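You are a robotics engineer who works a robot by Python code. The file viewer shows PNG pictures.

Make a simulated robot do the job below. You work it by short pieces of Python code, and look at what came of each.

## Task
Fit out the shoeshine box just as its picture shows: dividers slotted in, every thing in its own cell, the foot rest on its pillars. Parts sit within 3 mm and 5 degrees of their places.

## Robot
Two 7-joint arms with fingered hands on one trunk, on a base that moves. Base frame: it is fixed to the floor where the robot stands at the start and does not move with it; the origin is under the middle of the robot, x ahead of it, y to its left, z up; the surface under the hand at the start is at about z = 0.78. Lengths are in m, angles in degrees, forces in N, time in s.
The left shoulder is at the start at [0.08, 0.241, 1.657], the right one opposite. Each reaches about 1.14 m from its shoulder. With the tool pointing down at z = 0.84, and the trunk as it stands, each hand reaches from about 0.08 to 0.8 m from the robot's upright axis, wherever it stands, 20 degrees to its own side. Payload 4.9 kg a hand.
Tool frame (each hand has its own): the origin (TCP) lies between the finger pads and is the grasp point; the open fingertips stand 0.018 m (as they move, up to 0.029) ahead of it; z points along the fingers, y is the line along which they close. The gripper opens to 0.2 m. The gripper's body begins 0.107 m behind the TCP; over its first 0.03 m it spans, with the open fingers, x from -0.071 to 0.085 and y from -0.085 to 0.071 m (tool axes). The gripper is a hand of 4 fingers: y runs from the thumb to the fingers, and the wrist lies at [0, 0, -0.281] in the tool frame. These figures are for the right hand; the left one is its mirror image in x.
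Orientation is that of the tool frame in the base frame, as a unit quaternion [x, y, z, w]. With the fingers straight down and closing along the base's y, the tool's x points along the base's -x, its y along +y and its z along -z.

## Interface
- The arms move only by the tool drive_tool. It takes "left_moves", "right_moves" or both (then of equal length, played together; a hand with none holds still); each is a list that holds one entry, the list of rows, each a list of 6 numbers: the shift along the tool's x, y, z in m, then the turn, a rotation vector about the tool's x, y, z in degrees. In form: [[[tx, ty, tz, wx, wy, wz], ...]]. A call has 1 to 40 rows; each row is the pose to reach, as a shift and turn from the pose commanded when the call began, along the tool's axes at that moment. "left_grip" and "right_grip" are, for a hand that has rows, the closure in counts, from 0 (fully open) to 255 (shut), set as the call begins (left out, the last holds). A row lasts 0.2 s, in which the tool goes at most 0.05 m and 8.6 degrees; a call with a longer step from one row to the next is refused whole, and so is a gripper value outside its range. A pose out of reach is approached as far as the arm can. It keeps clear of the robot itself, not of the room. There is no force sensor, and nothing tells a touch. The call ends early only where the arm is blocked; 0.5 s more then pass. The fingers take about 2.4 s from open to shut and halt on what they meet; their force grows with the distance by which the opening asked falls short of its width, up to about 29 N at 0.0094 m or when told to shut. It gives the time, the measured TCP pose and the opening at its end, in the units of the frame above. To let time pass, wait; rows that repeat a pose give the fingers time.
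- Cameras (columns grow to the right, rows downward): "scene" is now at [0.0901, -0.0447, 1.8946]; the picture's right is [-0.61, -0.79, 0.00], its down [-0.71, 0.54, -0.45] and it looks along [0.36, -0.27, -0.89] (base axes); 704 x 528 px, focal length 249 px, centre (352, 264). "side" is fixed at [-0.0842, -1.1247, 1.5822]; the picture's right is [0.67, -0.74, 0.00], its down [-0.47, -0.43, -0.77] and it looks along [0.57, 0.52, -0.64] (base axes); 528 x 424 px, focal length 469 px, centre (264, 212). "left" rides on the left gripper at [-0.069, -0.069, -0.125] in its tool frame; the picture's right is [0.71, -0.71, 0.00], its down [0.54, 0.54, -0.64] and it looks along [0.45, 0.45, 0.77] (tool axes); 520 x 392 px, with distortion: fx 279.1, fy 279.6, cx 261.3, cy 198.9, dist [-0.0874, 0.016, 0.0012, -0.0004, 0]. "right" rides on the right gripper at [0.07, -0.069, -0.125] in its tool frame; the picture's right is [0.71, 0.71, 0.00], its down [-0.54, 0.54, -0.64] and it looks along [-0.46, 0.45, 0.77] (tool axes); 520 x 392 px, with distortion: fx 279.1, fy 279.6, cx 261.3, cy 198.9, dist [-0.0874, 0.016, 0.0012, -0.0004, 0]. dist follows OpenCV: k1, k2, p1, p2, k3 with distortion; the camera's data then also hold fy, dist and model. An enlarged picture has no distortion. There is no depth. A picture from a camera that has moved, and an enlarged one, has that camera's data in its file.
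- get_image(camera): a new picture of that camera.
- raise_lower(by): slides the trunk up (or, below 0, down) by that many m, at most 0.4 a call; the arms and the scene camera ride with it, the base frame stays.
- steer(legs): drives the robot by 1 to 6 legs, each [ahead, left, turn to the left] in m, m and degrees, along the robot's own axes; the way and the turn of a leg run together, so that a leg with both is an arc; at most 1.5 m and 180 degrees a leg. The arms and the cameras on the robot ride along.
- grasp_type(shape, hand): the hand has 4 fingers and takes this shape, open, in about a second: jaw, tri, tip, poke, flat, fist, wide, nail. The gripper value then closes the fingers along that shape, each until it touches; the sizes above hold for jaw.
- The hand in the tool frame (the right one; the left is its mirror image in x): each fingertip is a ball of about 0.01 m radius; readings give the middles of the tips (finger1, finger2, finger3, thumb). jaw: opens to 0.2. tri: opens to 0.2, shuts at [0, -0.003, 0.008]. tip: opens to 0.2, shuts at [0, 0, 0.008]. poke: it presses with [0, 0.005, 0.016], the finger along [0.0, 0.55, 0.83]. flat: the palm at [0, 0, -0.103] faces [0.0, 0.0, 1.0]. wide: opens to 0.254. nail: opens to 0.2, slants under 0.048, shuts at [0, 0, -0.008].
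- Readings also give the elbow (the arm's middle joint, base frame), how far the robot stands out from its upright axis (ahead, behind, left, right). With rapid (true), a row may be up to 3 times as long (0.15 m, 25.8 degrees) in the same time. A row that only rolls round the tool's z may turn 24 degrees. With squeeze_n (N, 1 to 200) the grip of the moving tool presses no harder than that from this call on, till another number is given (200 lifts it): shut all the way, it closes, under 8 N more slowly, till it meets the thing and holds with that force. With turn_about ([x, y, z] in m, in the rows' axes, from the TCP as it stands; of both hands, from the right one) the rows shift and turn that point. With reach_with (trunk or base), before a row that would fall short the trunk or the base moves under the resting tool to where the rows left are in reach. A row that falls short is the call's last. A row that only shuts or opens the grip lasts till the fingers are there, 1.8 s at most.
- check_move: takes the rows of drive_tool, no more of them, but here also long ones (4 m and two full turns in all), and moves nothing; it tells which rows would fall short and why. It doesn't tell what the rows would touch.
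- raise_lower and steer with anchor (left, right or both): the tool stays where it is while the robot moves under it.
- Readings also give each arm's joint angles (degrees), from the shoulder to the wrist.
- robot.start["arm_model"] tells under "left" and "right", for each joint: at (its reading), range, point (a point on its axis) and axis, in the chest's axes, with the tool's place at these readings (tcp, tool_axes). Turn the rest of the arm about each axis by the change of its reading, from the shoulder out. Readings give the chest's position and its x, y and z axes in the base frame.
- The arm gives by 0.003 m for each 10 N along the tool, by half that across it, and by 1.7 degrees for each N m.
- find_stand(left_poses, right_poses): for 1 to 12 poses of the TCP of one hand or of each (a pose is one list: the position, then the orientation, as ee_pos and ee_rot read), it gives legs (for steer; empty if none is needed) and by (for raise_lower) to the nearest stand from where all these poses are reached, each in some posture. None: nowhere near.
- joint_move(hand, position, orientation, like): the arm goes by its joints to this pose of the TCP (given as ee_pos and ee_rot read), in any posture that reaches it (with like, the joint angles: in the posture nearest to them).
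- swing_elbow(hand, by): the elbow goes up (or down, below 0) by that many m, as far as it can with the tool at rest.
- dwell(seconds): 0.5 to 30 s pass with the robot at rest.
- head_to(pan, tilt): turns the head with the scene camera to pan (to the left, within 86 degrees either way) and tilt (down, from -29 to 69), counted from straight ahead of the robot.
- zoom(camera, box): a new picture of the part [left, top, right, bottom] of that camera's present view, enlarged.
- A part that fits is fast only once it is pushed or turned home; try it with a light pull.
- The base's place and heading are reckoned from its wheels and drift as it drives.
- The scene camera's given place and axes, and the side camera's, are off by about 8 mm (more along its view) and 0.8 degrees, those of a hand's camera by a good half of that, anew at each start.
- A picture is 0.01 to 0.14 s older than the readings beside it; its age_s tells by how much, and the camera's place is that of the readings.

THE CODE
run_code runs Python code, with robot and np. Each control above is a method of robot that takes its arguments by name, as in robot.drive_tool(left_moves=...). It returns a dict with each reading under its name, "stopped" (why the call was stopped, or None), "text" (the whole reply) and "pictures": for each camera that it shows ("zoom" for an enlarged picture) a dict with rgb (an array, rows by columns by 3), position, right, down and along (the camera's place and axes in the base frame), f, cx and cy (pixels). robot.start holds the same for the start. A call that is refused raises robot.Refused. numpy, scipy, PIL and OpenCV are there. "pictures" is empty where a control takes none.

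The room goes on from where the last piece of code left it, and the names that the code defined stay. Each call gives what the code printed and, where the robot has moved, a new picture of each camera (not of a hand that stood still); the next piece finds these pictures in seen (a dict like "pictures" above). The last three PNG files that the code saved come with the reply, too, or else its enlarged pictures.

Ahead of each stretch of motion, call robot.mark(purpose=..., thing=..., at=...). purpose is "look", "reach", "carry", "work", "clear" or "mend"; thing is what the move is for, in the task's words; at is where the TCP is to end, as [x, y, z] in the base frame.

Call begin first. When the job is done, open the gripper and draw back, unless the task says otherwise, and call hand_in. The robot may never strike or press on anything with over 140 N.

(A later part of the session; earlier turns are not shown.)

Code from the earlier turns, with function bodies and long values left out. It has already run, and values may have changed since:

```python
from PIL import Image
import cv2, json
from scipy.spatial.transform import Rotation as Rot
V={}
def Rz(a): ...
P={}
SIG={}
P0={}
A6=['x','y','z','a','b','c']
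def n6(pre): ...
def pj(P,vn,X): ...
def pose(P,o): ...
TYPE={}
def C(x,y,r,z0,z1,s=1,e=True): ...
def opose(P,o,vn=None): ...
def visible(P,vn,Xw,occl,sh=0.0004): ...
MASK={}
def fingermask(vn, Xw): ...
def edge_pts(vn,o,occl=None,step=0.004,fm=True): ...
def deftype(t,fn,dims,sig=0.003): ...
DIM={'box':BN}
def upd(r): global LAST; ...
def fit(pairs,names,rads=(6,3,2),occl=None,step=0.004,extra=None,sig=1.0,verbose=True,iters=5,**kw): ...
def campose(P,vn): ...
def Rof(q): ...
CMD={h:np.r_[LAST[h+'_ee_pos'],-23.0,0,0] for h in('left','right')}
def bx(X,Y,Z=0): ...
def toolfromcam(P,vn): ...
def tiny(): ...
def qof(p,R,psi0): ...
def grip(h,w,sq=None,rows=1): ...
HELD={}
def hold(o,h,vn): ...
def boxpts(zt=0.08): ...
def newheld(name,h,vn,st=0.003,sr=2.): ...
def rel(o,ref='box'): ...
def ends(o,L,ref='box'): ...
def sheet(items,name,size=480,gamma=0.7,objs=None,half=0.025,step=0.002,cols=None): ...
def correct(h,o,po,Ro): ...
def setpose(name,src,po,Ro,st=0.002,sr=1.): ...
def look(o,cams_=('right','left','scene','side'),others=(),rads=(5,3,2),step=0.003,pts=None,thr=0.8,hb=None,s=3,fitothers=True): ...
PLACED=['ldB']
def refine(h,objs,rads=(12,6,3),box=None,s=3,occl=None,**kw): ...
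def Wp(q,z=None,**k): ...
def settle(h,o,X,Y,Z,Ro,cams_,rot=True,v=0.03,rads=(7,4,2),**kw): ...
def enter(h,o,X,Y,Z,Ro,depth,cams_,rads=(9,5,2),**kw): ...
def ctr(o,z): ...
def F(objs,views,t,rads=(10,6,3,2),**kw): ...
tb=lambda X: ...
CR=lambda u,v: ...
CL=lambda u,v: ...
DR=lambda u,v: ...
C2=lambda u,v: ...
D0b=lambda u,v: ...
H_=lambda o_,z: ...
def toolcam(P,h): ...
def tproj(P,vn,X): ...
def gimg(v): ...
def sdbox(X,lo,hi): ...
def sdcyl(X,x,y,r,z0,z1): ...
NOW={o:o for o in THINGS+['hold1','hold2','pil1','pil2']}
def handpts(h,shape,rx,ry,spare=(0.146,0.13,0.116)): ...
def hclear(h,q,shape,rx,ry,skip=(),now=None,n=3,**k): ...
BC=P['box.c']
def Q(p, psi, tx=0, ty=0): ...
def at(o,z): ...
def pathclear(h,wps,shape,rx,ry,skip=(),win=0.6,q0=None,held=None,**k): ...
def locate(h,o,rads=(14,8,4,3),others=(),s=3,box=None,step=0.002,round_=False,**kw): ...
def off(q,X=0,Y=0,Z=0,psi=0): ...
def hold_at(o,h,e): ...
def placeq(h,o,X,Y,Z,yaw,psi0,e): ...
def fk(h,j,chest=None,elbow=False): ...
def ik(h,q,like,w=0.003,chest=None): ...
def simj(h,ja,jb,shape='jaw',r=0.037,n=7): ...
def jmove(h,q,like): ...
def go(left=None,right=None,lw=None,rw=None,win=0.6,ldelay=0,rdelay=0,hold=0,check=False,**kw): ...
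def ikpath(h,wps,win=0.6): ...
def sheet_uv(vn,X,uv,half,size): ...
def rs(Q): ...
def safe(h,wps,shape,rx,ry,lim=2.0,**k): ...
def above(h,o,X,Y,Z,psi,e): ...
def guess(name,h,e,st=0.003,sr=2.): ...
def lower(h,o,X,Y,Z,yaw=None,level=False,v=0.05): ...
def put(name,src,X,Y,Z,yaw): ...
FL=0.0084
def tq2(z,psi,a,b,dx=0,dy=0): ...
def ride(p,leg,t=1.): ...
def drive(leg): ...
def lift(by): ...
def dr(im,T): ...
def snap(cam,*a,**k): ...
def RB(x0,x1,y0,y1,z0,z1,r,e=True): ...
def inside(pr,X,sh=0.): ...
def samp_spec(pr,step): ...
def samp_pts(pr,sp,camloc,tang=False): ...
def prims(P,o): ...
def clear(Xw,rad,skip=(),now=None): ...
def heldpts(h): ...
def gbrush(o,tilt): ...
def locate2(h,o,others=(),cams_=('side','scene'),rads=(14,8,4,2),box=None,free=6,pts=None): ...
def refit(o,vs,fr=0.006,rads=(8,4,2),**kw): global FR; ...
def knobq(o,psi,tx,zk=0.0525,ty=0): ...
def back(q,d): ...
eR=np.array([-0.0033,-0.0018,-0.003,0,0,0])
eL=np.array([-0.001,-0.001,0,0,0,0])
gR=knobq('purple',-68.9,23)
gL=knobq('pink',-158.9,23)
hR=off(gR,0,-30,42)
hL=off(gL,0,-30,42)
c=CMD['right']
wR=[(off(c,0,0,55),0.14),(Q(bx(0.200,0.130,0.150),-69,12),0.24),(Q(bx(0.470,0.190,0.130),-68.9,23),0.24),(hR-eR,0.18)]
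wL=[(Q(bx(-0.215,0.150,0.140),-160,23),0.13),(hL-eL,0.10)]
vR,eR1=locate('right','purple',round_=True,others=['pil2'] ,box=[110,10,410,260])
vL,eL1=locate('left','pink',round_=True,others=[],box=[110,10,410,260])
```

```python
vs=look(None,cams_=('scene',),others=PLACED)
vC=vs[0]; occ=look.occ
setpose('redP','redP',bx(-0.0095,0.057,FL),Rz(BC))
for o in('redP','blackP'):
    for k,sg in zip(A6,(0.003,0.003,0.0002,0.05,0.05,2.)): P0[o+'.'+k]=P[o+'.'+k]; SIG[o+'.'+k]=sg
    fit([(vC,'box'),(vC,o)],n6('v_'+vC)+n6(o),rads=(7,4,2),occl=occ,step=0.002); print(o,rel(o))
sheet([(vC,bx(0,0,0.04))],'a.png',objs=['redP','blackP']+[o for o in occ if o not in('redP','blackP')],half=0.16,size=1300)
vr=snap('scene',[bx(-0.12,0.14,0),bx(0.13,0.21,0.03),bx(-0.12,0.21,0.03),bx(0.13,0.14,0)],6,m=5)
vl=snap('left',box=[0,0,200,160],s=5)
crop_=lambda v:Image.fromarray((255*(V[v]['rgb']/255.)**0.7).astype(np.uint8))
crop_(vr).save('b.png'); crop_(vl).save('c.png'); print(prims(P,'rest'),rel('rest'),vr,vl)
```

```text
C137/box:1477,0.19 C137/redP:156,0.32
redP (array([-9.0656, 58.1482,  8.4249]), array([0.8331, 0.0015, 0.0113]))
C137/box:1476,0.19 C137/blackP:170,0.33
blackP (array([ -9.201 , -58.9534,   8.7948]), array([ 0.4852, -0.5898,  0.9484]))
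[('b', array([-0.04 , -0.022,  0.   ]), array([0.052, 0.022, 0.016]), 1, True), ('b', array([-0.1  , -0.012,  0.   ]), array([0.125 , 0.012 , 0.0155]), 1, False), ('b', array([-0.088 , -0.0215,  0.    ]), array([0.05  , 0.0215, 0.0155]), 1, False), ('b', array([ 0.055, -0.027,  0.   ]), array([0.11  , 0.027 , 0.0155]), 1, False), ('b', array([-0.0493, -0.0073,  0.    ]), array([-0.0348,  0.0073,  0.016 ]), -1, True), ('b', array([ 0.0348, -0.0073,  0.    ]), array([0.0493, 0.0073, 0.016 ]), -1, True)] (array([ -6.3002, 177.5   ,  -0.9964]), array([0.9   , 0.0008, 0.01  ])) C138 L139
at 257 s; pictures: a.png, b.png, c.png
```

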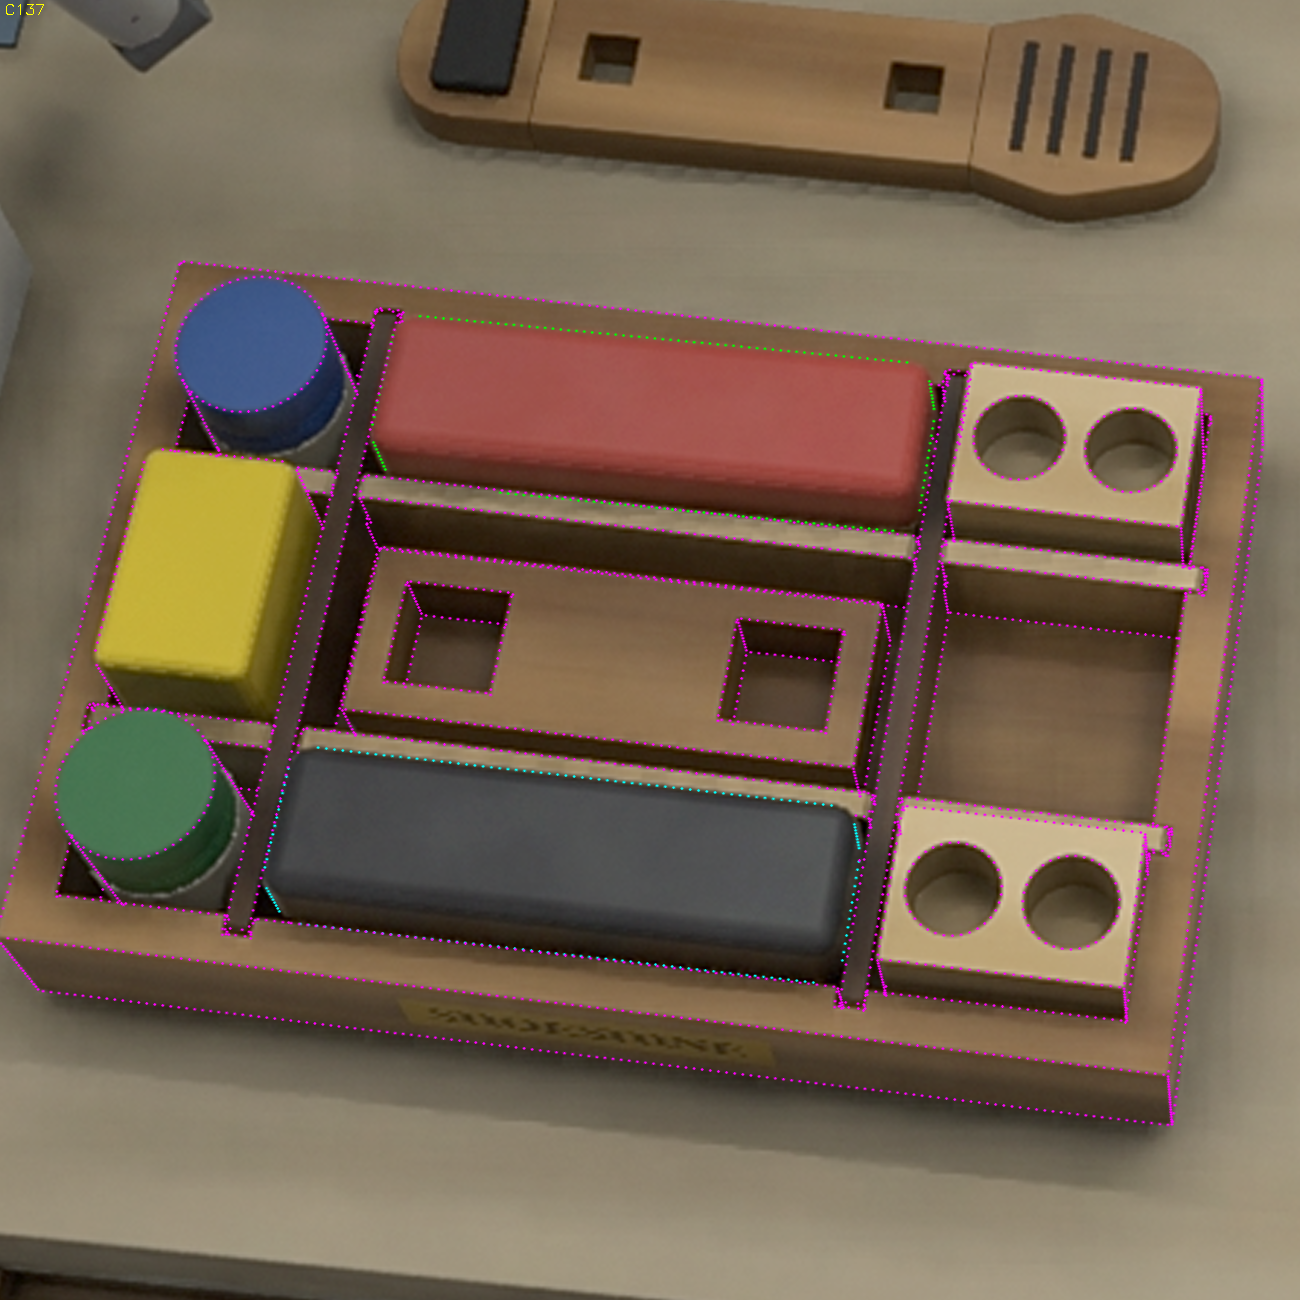

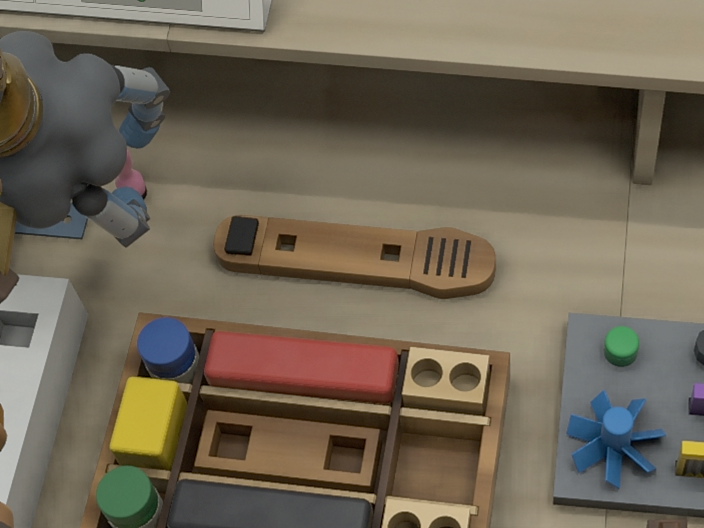

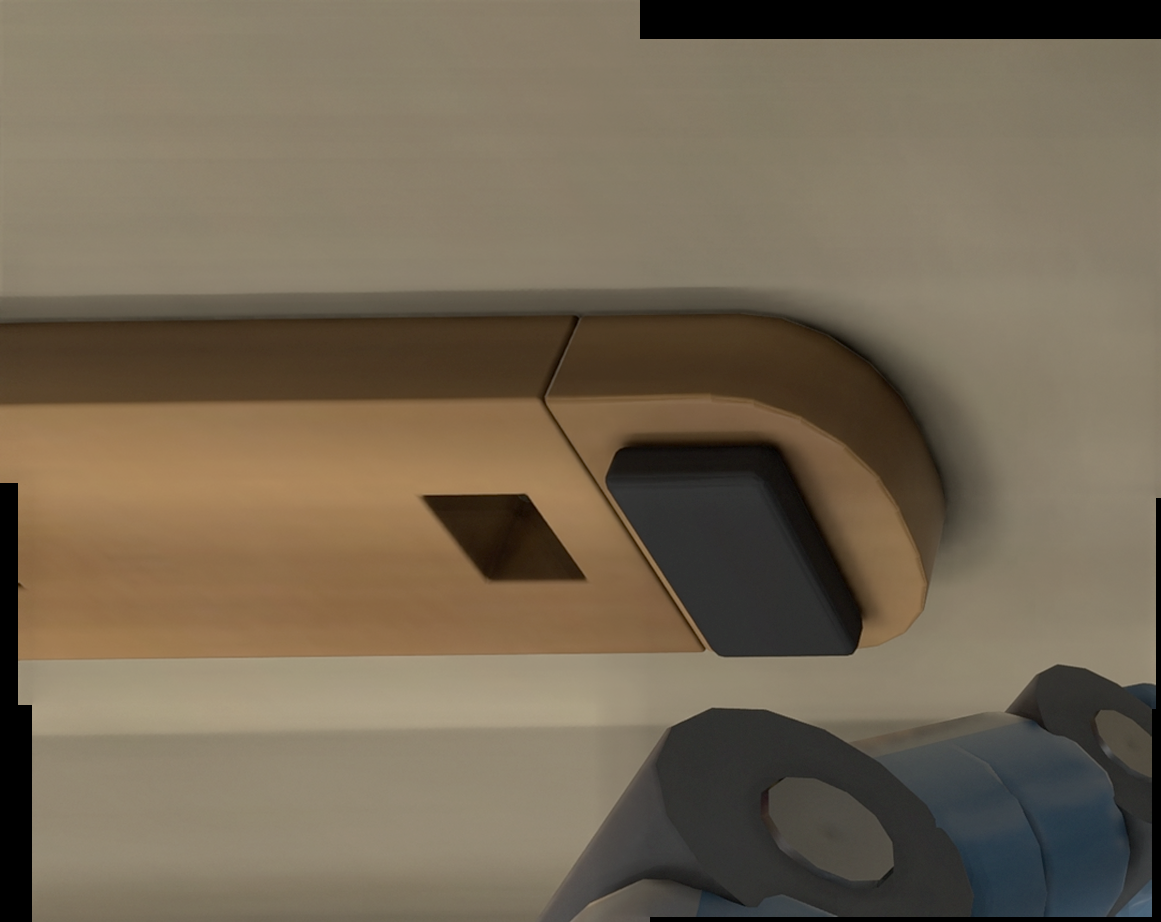

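```python
eR=eR1.copy(); eR[3:]=0; eL=eL1.copy(); eL[3:]=0
gR=knobq('purple',-68.9,23,0.0515); gL=knobq('pink',-158.9,23,0.0515)
safe('right',[(gR,0.05)],'jaw',0.033,0.033,q0=CMD['right']+eR); safe('left',[(gL,0.05)],'jaw',0.033,0.033,q0=CMD['left']+eL)
go(right=[(gR-eR,0.045)],left=[(gL-eL,0.045)],rw=0.046,lw=0.046,win=0.5)
vR,eR1=locate('right','purple',round_=True,box=[160,30,360,230],s=4,rads=(14,8,4,3))
vL,eL1=locate('left','pink',round_=True,box=[160,30,360,230],s=4)
for h,o,v in(('right','purple',vR),('left','pink',vL)):
    p,R=toolfromcam(P,v); print(h,'knob in tool',((at(o,0.0515)-p)@R*1000).round(1))
sheet([(vR,at('purple',0.03))],'a.png',objs=['purple'],half=0.05,size=600); sheet([(vL,at('pink',0.03))],'b.png',objs=['pink'],half=0.05,size=600)
```

```text
right rows 9 [(11.2, 'purple', 5), (13.0, 'shelf', 3), (18.4, 'pil2', 8), (23.8, 'card0', 2)]
left rows 9 [(11.0, 'pink', 5), (15.6, 'shelf', 7), (26.8, 'card1', 8), (32.0, 'table', 8)]
left t 259.6 cmd [   0.9223    0.0832    0.8398 -158.9      -9.3146  -21.0295] err mm [-1.3  0.5 -1.3] deg [ 0.13 -0.05 -0.15] w 0.0454 j [22.4, 12.9, -10.0, 73.3, 8.6, -63.6, -61.9]
right t 259.6 cmd [  0.6397  -0.5999   0.8416 -68.9     -9.3146 -21.0295] err mm [-1.1 -1.6 -1.6] deg [-0.02  0.57  0.21] w 0.0468 j [-4.4, 11.7, 21.6, 75.6, 1.6, -64.5, -60.9]
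R140/purple:73,0.61
R140 moved [-0.5  0.1  0.4  0.   0.   0. ] tool err [-1.1  -1.24 -3.04 -0.03  0.11  0.52]
L141/pink:77,0.82
L141 moved [-0.4  1.   0.3  0.   0.   0. ] tool err [-1.53 -1.03 -0.69 -0.38  0.    0.  ]
right knob in tool [ 0.6 -0.1  6.3]
left knob in tool [-0.1 -1.1  6.7]
at 260 s; pictures: scene, right, left, side, a.png, b.png
```

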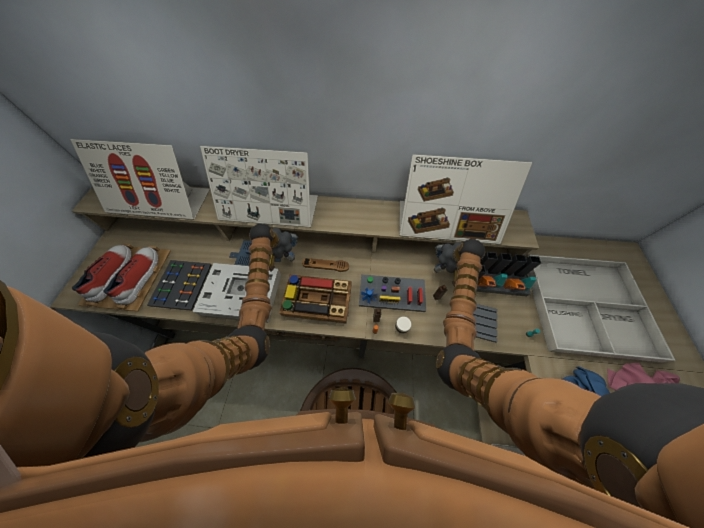

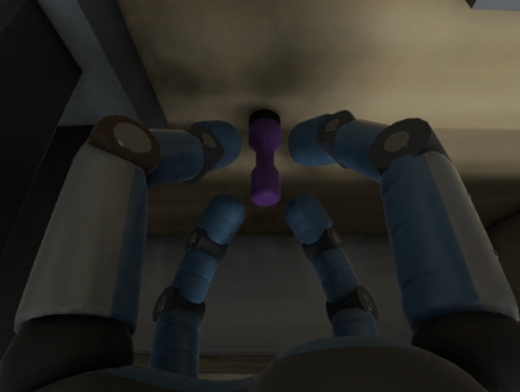

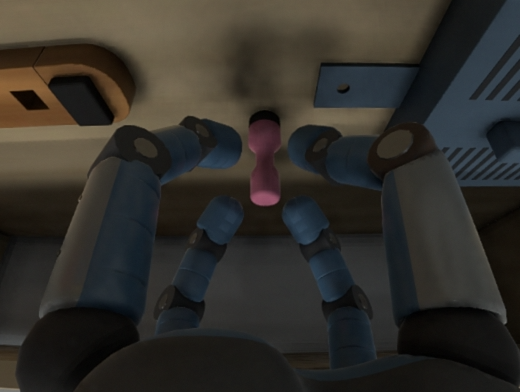

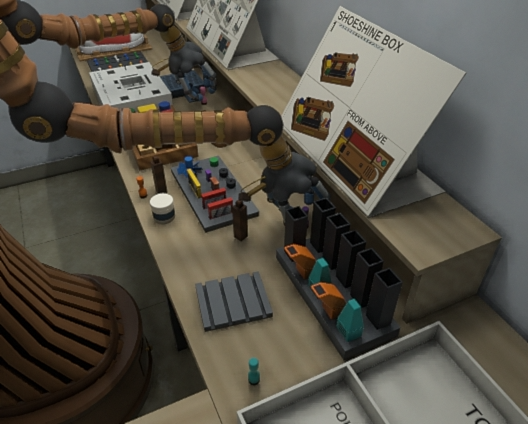

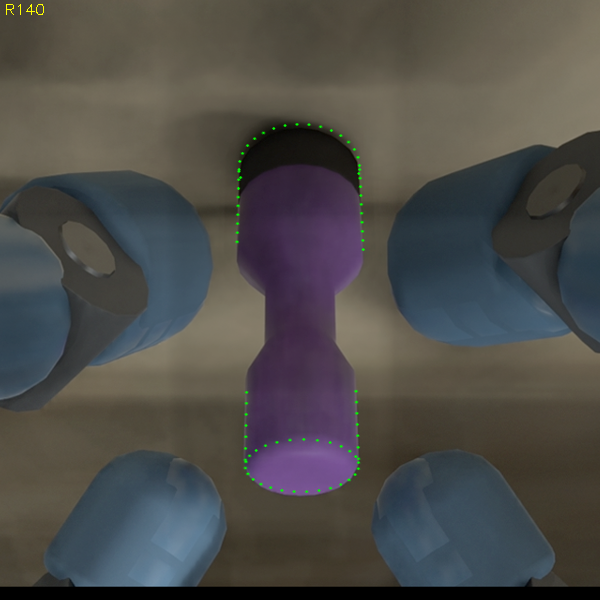

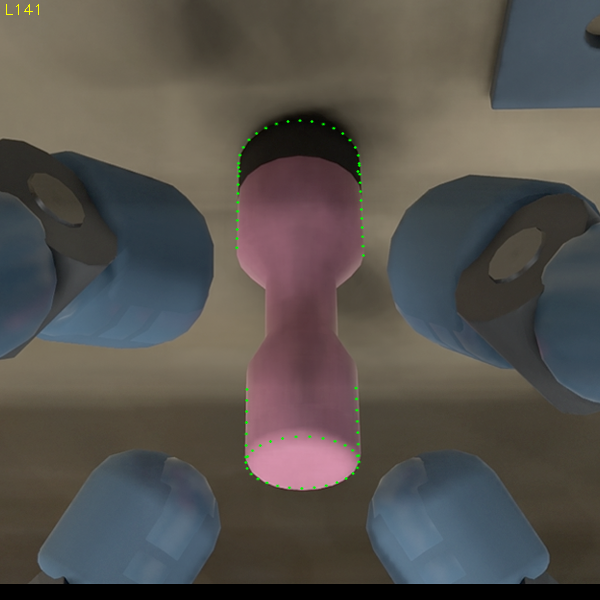

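```python
r=upd(robot.drive_tool(left_moves=[[[0.]*6]],right_moves=[[[0.]*6]],left_grip=255,right_grip=255,squeeze_n=7))
for h in('right','left'): print(h,r['t'],r[h+'_width'],r[h+'_fingertips'])
vR2=snap('right',box=[160,30,360,230],s=4); vL2=snap('left',box=[160,30,360,230],s=4)
vD=snap('side',[at('pink',-0.01),at('pink',0.07)],6,m=12)
sheet([(vR2,at('purple',0.03))],'a.png',objs=['purple'],half=0.05,size=600); sheet([(vL2,at('pink',0.03)),(vD,at('pink',0.03))],'b.png',objs=['pink'],half=0.05,size=600)
```

```text
right 261.5 0.0153 [[0.0167, -0.0007, 0.0081], [-0.0009, 0.017, 0.0069], [-0.0164, -0.0002, 0.007], [0.0004, -0.0157, 0.0069]]
left 261.5 0.0168 [[-0.0135, 0.0006, 0.0068], [-0.0016, 0.0157, 0.0065], [0.0157, -0.0012, 0.0072], [-0.0005, -0.0155, 0.0072]]
at 262 s; pictures: scene, right, left, side, a.png, b.png
```

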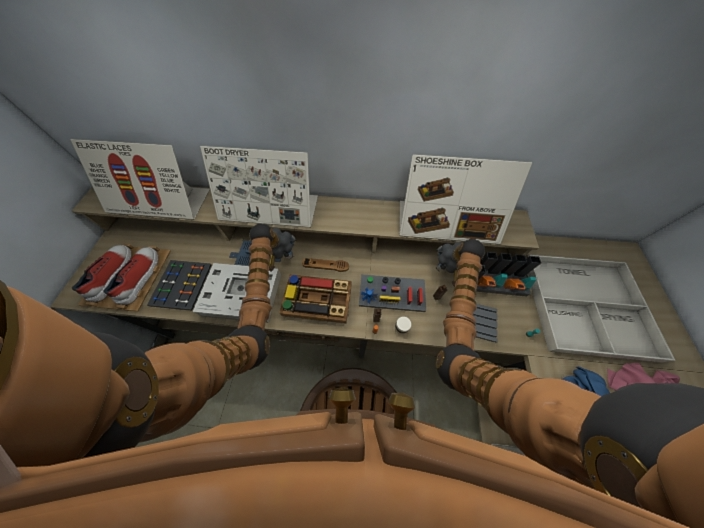

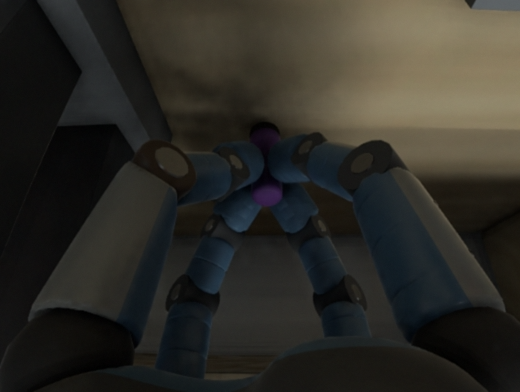

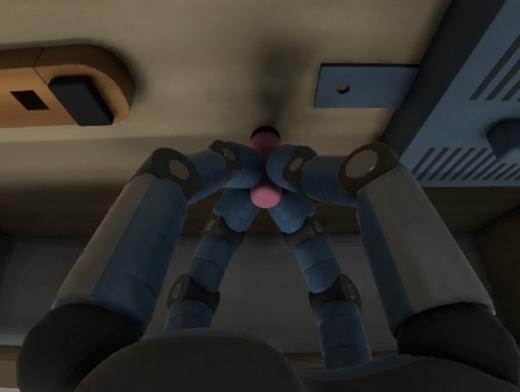

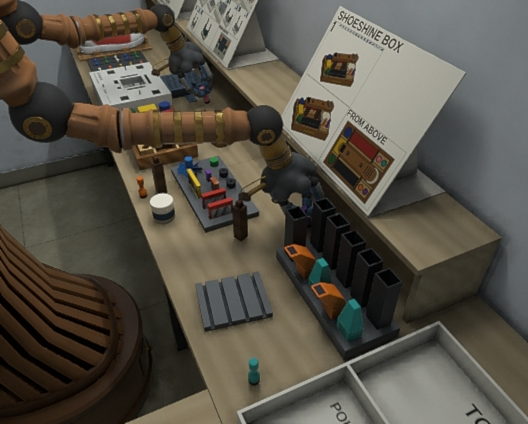

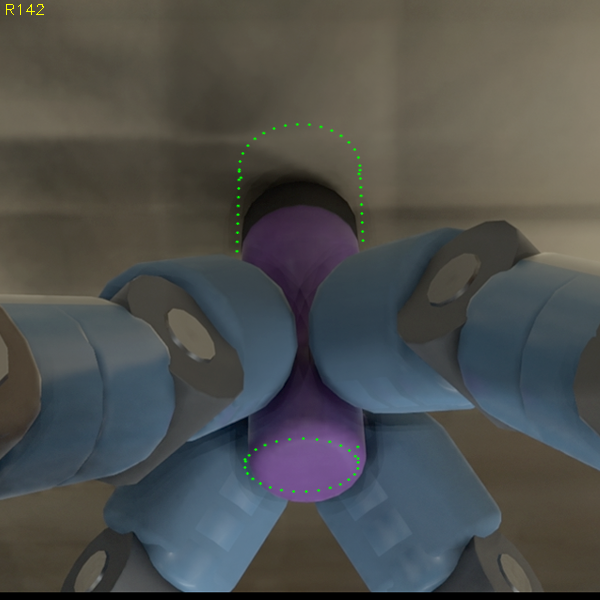

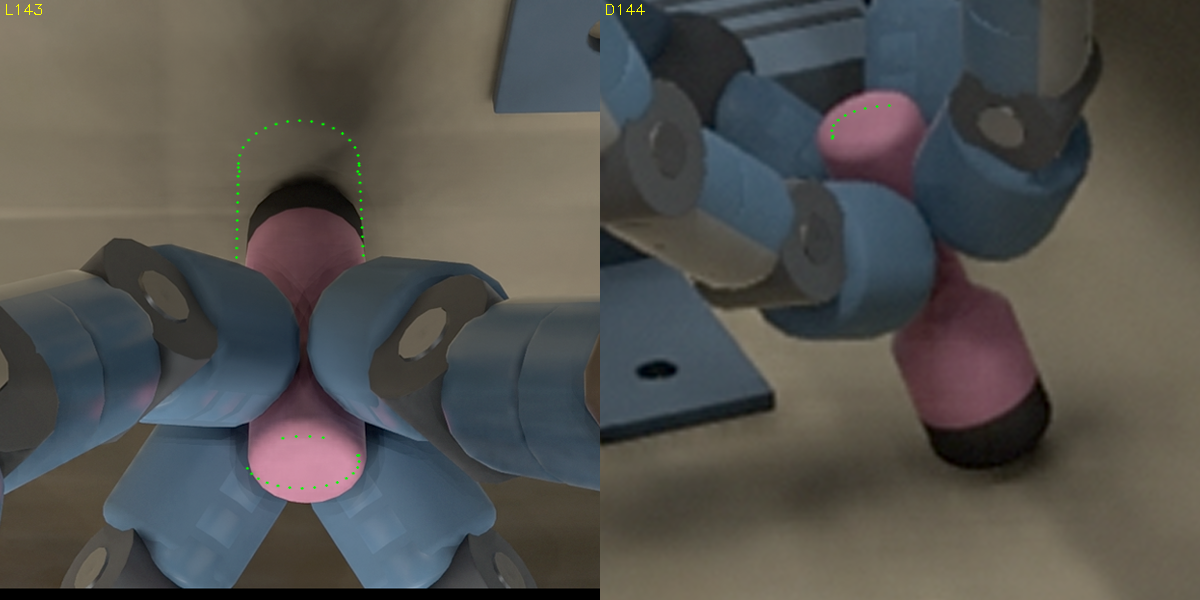

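```python
print(DIM['daub'],[P[k] for k in DIM['daub']])
sheet([('R140',at('purple',0.012)),('L141',at('pink',0.012)),('D133',at('teal',0.012)),('D132',at('pink',0.012))],'a.png',half=0.02,size=480,gamma=0.5)
```

```text
['daub.r', 'daub.r2', 'daub.h'] [np.float64(0.010794421626074894), np.float64(0.008673954057759796), np.float64(0.061144815976763016)]
at 262 s; pictures: a.png
```

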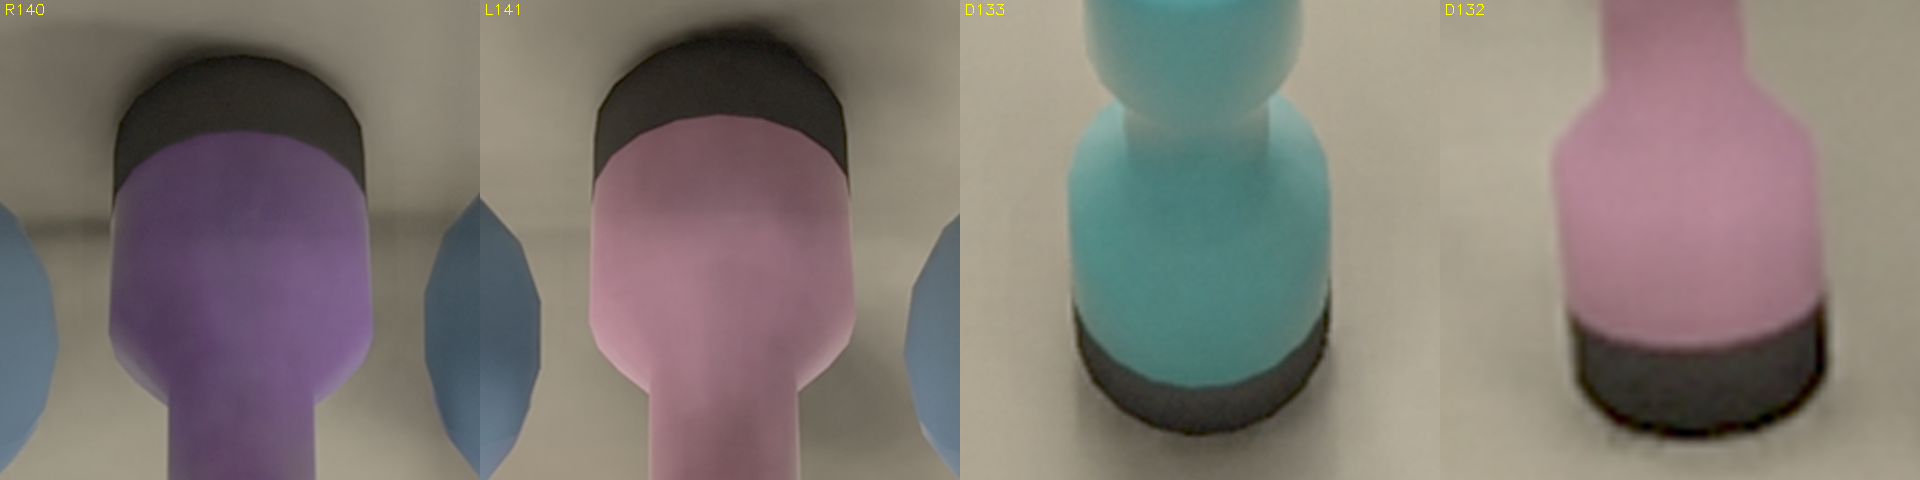

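```python
class PL(list): pass
def dm(g):
    p=PL([C(0,0,g('r'),0,0.022,1,'sb'),C(0,0,0.0055,0.022,0.044,1,''),C(0,0,g('r2'),0.044,g('h')-0.0005,1,'st')]); p.rev={k:g(k) for k in('r','r2','h','zb','pb','pt')}; return p
deftype('daub',dm,dict(r=10.8,r2=8.67,h=61.1,zb=8,pb=0.8,pt=1.8),0.001)
def revpts(d,sp,cam):
    f=sp[:,1].astype(int); a=sp[:,2]; X=np.zeros((len(sp),3)); T=X.copy(); ok=np.ones(len(sp),bool); ez=np.array([0,0,1.])
    for i,(k,w) in enumerate(zip(f,a)):
        if k in(0,5,1):
            u=np.array([np.cos(w),np.sin(w),0]); t=np.array([-u[1],u[0],0]); T[i]=t
            if k==1: X[i]=u*d['r']+ez*d['zb']; v=cam-X[i]; ok[i]=u@v/np.linalg.norm(v[:2])>0.35; continue
            rho=d['pb'] if k==0 else d['pt']; c=u*((d['r'] if k==0 else d['r2'])-rho)+ez*(rho if k==0 else d['h']-rho)
            n=np.cross(t,cam-c); n/=np.linalg.norm(n); n*=np.sign(n@u); X[i]=c+rho*n; ok[i]=(n[2]<-0.03) if k==0 else (n[2]>0.03)
        else:
            r=d['r'] if k==2 else d['r2']; D=np.linalg.norm(cam[:2]); w0=np.arctan2(cam[1],cam[0])+sp[i,3]*np.arccos(min(1,r/D))
            X[i]=[r*np.cos(w0),r*np.sin(w0),w]; T[i]=ez
    return X,T,ok
if '_samp_pts0' not in globals(): _samp_pts0=samp_pts; _edge_pts0=edge_pts
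def samp_pts(pr,sp,camloc,tang=False):
    if not hasattr(pr,'rev'): return _samp_pts0(pr,sp,camloc,tang)
    X,T,ok=revpts(pr.rev,sp,camloc); return (X,T) if tang else X
def edge_pts(vn,o,occl=None,step=0.004,fm=True):
    if TYPE[o]!='daub': return _edge_pts0(vn,o,occl,step,fm)
    pr=prims(P,o); step=min(step,0.0012); p,R=opose(P,o,vn); oc,_=campose(P,vn); cam=(oc-p)@R
    sp=[(0,k,w,0,0,0) for k in(0,1,5) for w in np.arange(0,2*np.pi,step/0.01)]+[(0,2,z,s,0,0) for z in np.arange(0.0015,0.0195,step) for s in(-1,1)]+[(0,4,z,s,0,0) for z in np.arange(0.045,0.058,step) for s in(-1,1)]
    sp=np.array(sp,float); X,T,k=revpts(pr.rev,sp,cam); Xw=p+X@R.T; Tw=T@R.T; uv=pj(P,vn,Xw); H_,W_=V[vn]['rgb'].shape[:2]
    k&=(uv[:,0]>8)&(uv[:,0]<W_-8)&(uv[:,1]>8)&(uv[:,1]<H_-8); k[k]&=V[vn]['rgb'][uv[k,1].astype(int),uv[k,0].astype(int)].sum(1)>0
    oth=[x for x in set(occl or []) if x!=o]
    if k.any() and oth: k[k]&=visible(P,vn,Xw[k],oth)
    if fm and k.any(): k[k]&=~fingermask(vn,Xw[k])
    for poly in MASK.get(vn,[]): k&=np.array([cv2.pointPolygonTest(np.array(poly,np.float32),(float(u),float(w)),False)<0 for u,w in uv])
    sp,Xw,Tw,uv=sp[k],Xw[k],Tw[k],uv[k]
    t2=pj(P,vn,Xw+Tw*1e-4)-uv if len(uv) else uv; t2=t2/np.maximum(1e-9,np.linalg.norm(t2,axis=1,keepdims=True))
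    return sp,Xw,uv,t2
prs=[('R135','purple'),('R140','purple'),('C134','purple'),('L136','pink'),('L141','pink'),('D132','pink'),('C131','pink'),('D133','teal')]
for o in('pink','purple','teal'):
    for k,sg in zip(A6,(0.002,0.002,0.0005,0.01,0.01,0.01)): P0[o+'.'+k]=P[o+'.'+k]; SIG[o+'.'+k]=sg
names=DIM['daub']+sum([n6(o)[:3] for o in('pink','purple','teal')],[])+sum([n6('v_'+v) for v,o in prs],[])
sd=fit(prs,names,rads=(10,5,3,2),step=0.002)
print({k:(round(P[k]*1000,2),round(sd[k]*1000,2)) for k in DIM['daub']})
sheet([(v,at(o,0.03)) for v,o in prs],'a.png',objs=['purple','pink','teal'],half=0.036,size=480,cols=4)
```

```text
R135/purple:123,0.22 R140/purple:122,0.25 C134/purple:123,0.20 L136/pink:123,0.18 L141/pink:117,0.22 D132/pink:120,0.34 C131/pink:65,0.26 D133/teal:124,0.16
{'daub.r': (np.float64(10.84), np.float64(0.02)), 'daub.r2': (np.float64(8.95), np.float64(0.02)), 'daub.h': (np.float64(62.34), np.float64(0.3)), 'daub.zb': (np.float64(8.52), np.float64(0.3)), 'daub.pb': (np.float64(0.97), np.float64(0.43)), 'daub.pt': (np.float64(3.09), np.float64(0.24))}
at 262 s; pictures: a.png
```

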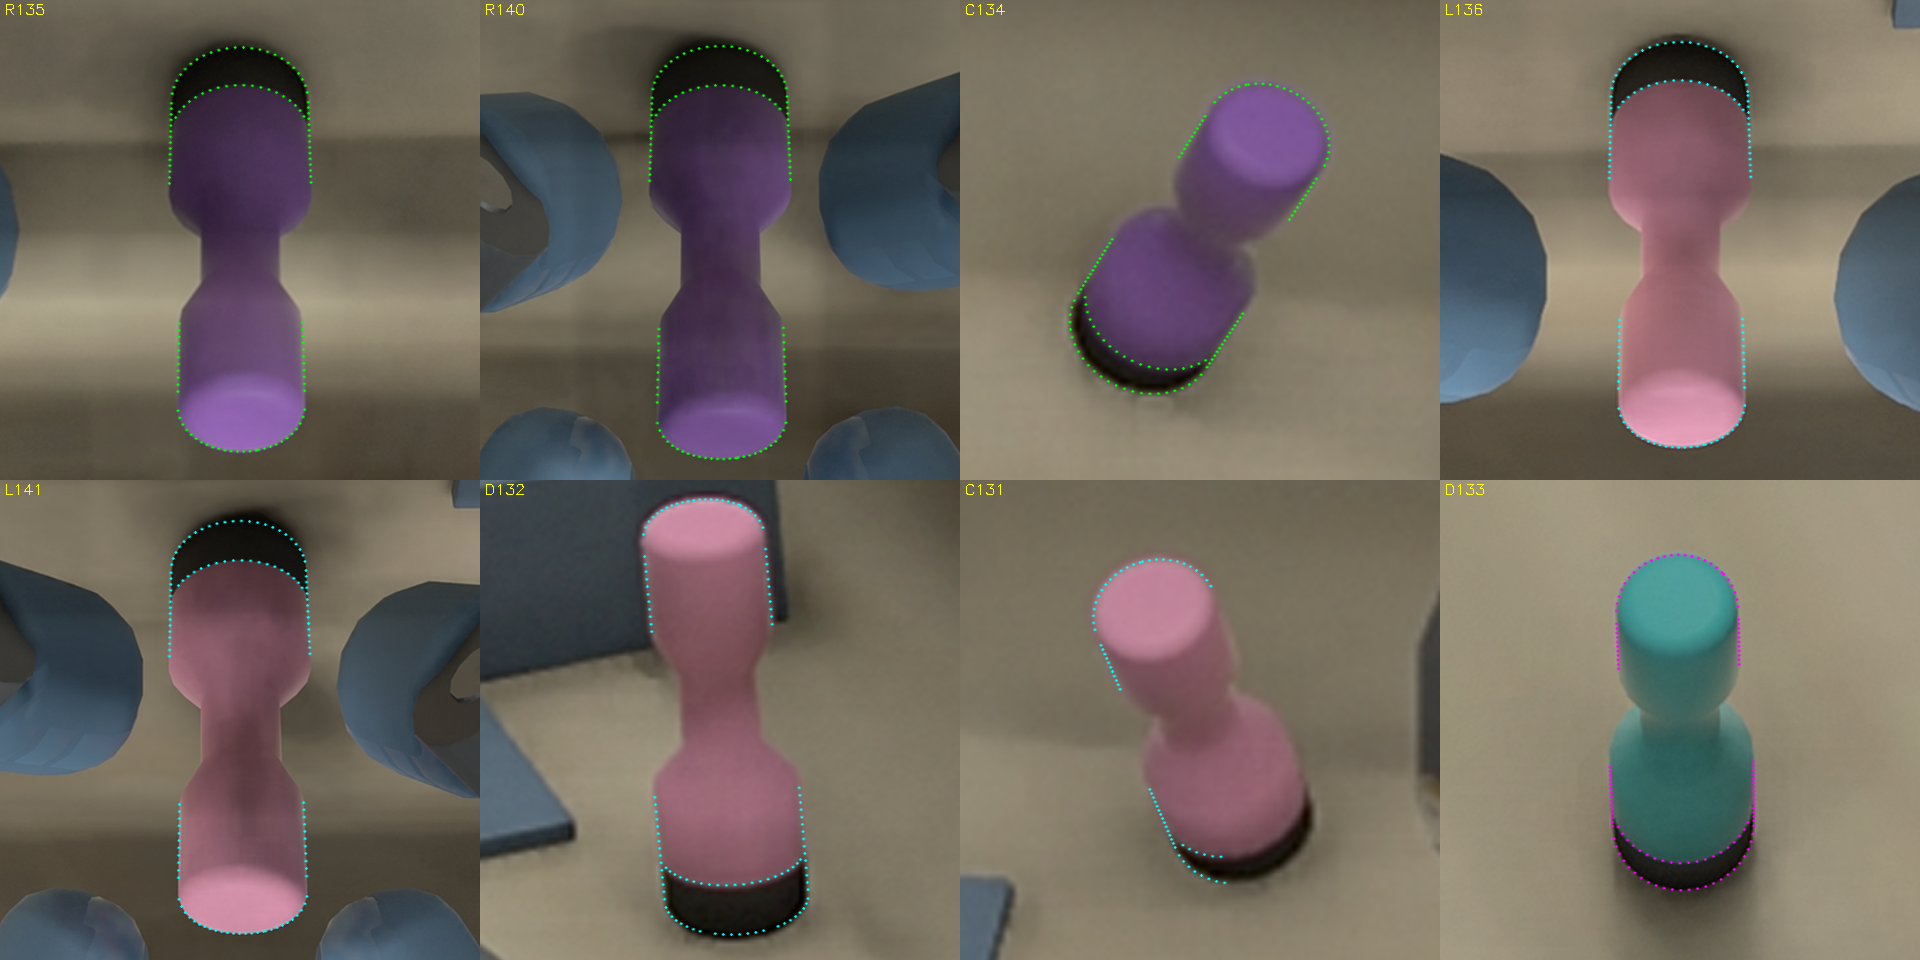

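```python
def copycam(dst,src):
    for a,b in zip(n6('v_'+dst),n6('v_'+src)): P[a]=P[b]; P0[a]=P[b]
def dinfo(o,vn):
    p,R=toolfromcam(P,vn); po,Ro=pose(P,o); t=(po-p)@R; ax=Ro[:,2]@R; print(o,'bottom in tool',(t*1000).round(1),'axis',np.degrees(ax[:2]).round(1),'knob',((t+ax*0.0515)*1000).round(1))
copycam('R142','R140'); copycam('L143','L141'); copycam('D144','D132')
FR=0.012
for h,o,vv in(('right','purple',['R142']),('left','pink',['L143','D144'])):
    p,R=toolfromcam(P,vv[0]); ax=-R[:,2]; ax=ax*0.8+np.array([0,0,0.2]); ax/=np.linalg.norm(ax)
    Ro=Rot.align_vectors([ax],[[0,0,1]])[0].as_matrix(); kn=p+R@[0,0,0.005]
    setpose(o+'h',o,kn-ax*0.0515,Ro,0.003,6.); SIG[o+'h.c']=0.01
    sd=fit([(v,o+'h') for v in vv],n6(o+'h')+sum([n6('v_'+v) for v in vv[1:]],[]),rads=(20,12,6,3,2),step=0.002)
    print([round(sd[n]*(1000 if i<3 else 1),2) for i,n in enumerate(n6(o+'h'))]); dinfo(o+'h',vv[0]); print(rel(o+'h'))
sheet([('R142',at('purpleh',0.03)),('L143',at('pinkh',0.03)),('D144',at('pinkh',0.03))],'a.png',objs=['purpleh','pinkh'],half=0.04,size=600)
```

```text
R142/purpleh:57,0.39
[np.float64(0.48), np.float64(0.25), np.float64(0.52), np.float64(0.16), np.float64(0.35), np.float64(0.01)]
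purpleh bottom in tool [ 1.5 -0.7 57. ] axis [-0.7  1.4] knob [0.8 0.6 5.5]
(array([553.7161, 252.838 ,   4.4708]), array([113.8881,  20.9282,  -0.685 ]))
L143/pinkh:85,0.17 D144/pinkh:25,0.19
[np.float64(0.13), np.float64(0.07), np.float64(0.15), np.float64(0.09), np.float64(0.14), np.float64(0.01)]
pinkh bottom in tool [-3.7 -5.9 56.5] axis [4.3 4.9] knob [ 0.1 -1.5  5.4]
(array([-185.4312,  230.3027,    2.9238]), array([113.8885,  16.4955,   0.5579]))
at 262 s; pictures: a.png
```

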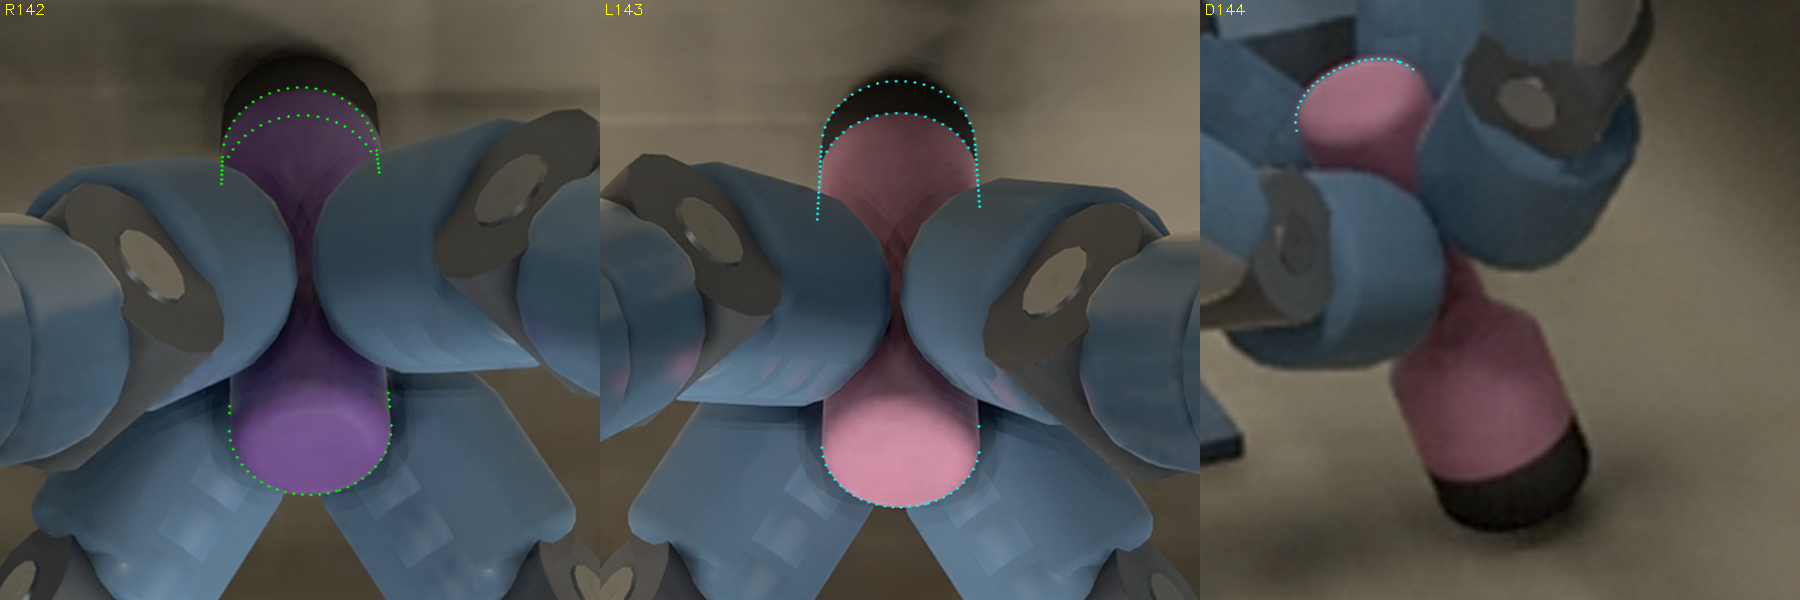

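```python
def dguess(o,vn,bt,kn,st=0.003,sr=5.):
    p,R=toolfromcam(P,vn); b=p+R@np.array(bt)/1000; k=p+R@np.array(kn)/1000; ax=(k-b)/np.linalg.norm(k-b)
    setpose(o,o,b,Rot.align_vectors([ax],[[0,0,1]])[0].as_matrix(),st,sr); SIG[o+'.c']=0.01
dguess('purpleh','R142',[4,-5,56.5],[0.5,-0.5,5.4]); fit([('R142','purpleh')],n6('purpleh'),rads=(10,6,3,2),step=0.002); dinfo('purpleh','R142')
hold('purpleh','right','R142'); hold('pinkh','left','L143'); NOW.pop('purple'); NOW.pop('pink')
def holepos(o,s):
    p,R=pose(P,o); return tb(p+R@[s*0.014,0,0.0492])/1000
def dq(h,X,Y,Z,psi,e):
    """command that stands the held dauber upright with its bottom at X,Y,Z"""
    _,t,Rr=HELD[h]; R0=Rof(Q(np.zeros(3),psi)); dR=Rot.align_vectors([[0,0,1]],[R0@Rr[:,2]])[0].as_matrix(); R=dR@R0
    return qof(bx(X,Y,Z)-R@t,R,psi)-e
hp=holepos('holdF',1); print(hp)
eB=np.array([-0.0033,-0.0018,-0.0025,0,0,0])
cR=CMD['right']; cL=CMD['left']
tR=dq('right',hp[0],hp[1],0.0635,-68.9,eB)
m1=Q(bx(0.450,0.150,0.145),-68.9,14); m2=off(tR,50,45,22)
wR=[(off(cR,0,-6,12),0.06),(off(cR,0,-42,52),0.12),(m1,0.2),(m2,0.24),(tR,0.09)]
wL=[(off(cL,0,-6,12),0.06),(off(cL,0,-42,52),0.12),(dq('left',-0.135,0.105,0.088,-158.9,eL),0.08)]
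safe('right',wR[1:],'jaw',0.017,0.017,held=heldpts('right'),q0=wR[0][0]+eR); safe('left',wL[1:],'jaw',0.017,0.017,held=heldpts('left'),q0=wL[0][0]+eL)
ikpath('right',wR); ikpath('left',wL)
robot.mark(purpose='carry',thing='purple dauber',at=[round(float(x),3) for x in tR[:3]])
go(right=wR,left=wL)
guess('purpleh','right',eB,0.003,5.); SIG['purpleh.c']=0.01
vs=look(None,cams_=('right','side','scene'),others=PLACED,hb=[110,0,410,260],s=4)
sheet([(v,bx(hp[0],hp[1],0.075)) for v in vs],'a.png',objs=['purpleh','holdF','box'],half=0.055,size=640)
```

```text
R142/purpleh:94,0.23
purpleh bottom in tool [ 5.2 -4.4 57.1] axis [-5.   5.7] knob [0.6 0.8 6.1]
[ 0.1137 -0.0572  0.0577]
right rows 19 [(8.2, 'holdF', 18), (15.5, 'table', 0), (18.1, 'shelf', 0), (25.1, 'box', 18)]
left rows 11 [(15.9, 'table', 0), (19.9, 'shelf', 0), (30.1, 'card1', 0), (33.9, 'blueP', 10)]
ik right err 0.0 min [-36.  -1.  -8.  77.  -5. -96. -61.] max [ -4.  11.  22. 104.   3. -65.   1.]
ik left err 0.0 min [ 21.   7. -12.  74.   3. -95. -62.] max [ 23.  13. -10.  95.   8. -65. -56.]
left t 266.7 cmd [   0.8022    0.081     0.9273 -158.9      -3.053    -5.7925] err mm [-1.4  1.6  0.4] deg [-0.37 -0.22 -0.09] w 0.015 j [20.8, 6.8, -11.3, 96.0, 3.3, -95.9, -56.2]
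right t 266.7 cmd [  0.5535  -0.0793   0.9056 -68.9     -2.6456  -7.192 ] err mm [-3.  -0.9 -1.2] deg [0.2  0.24 0.48] w 0.0155 j [-35.1, 0.2, -10.2, 100.3, -5.1, -94.9, 1.5]
at 267 s; pictures: scene, right, left, side, a.png
```

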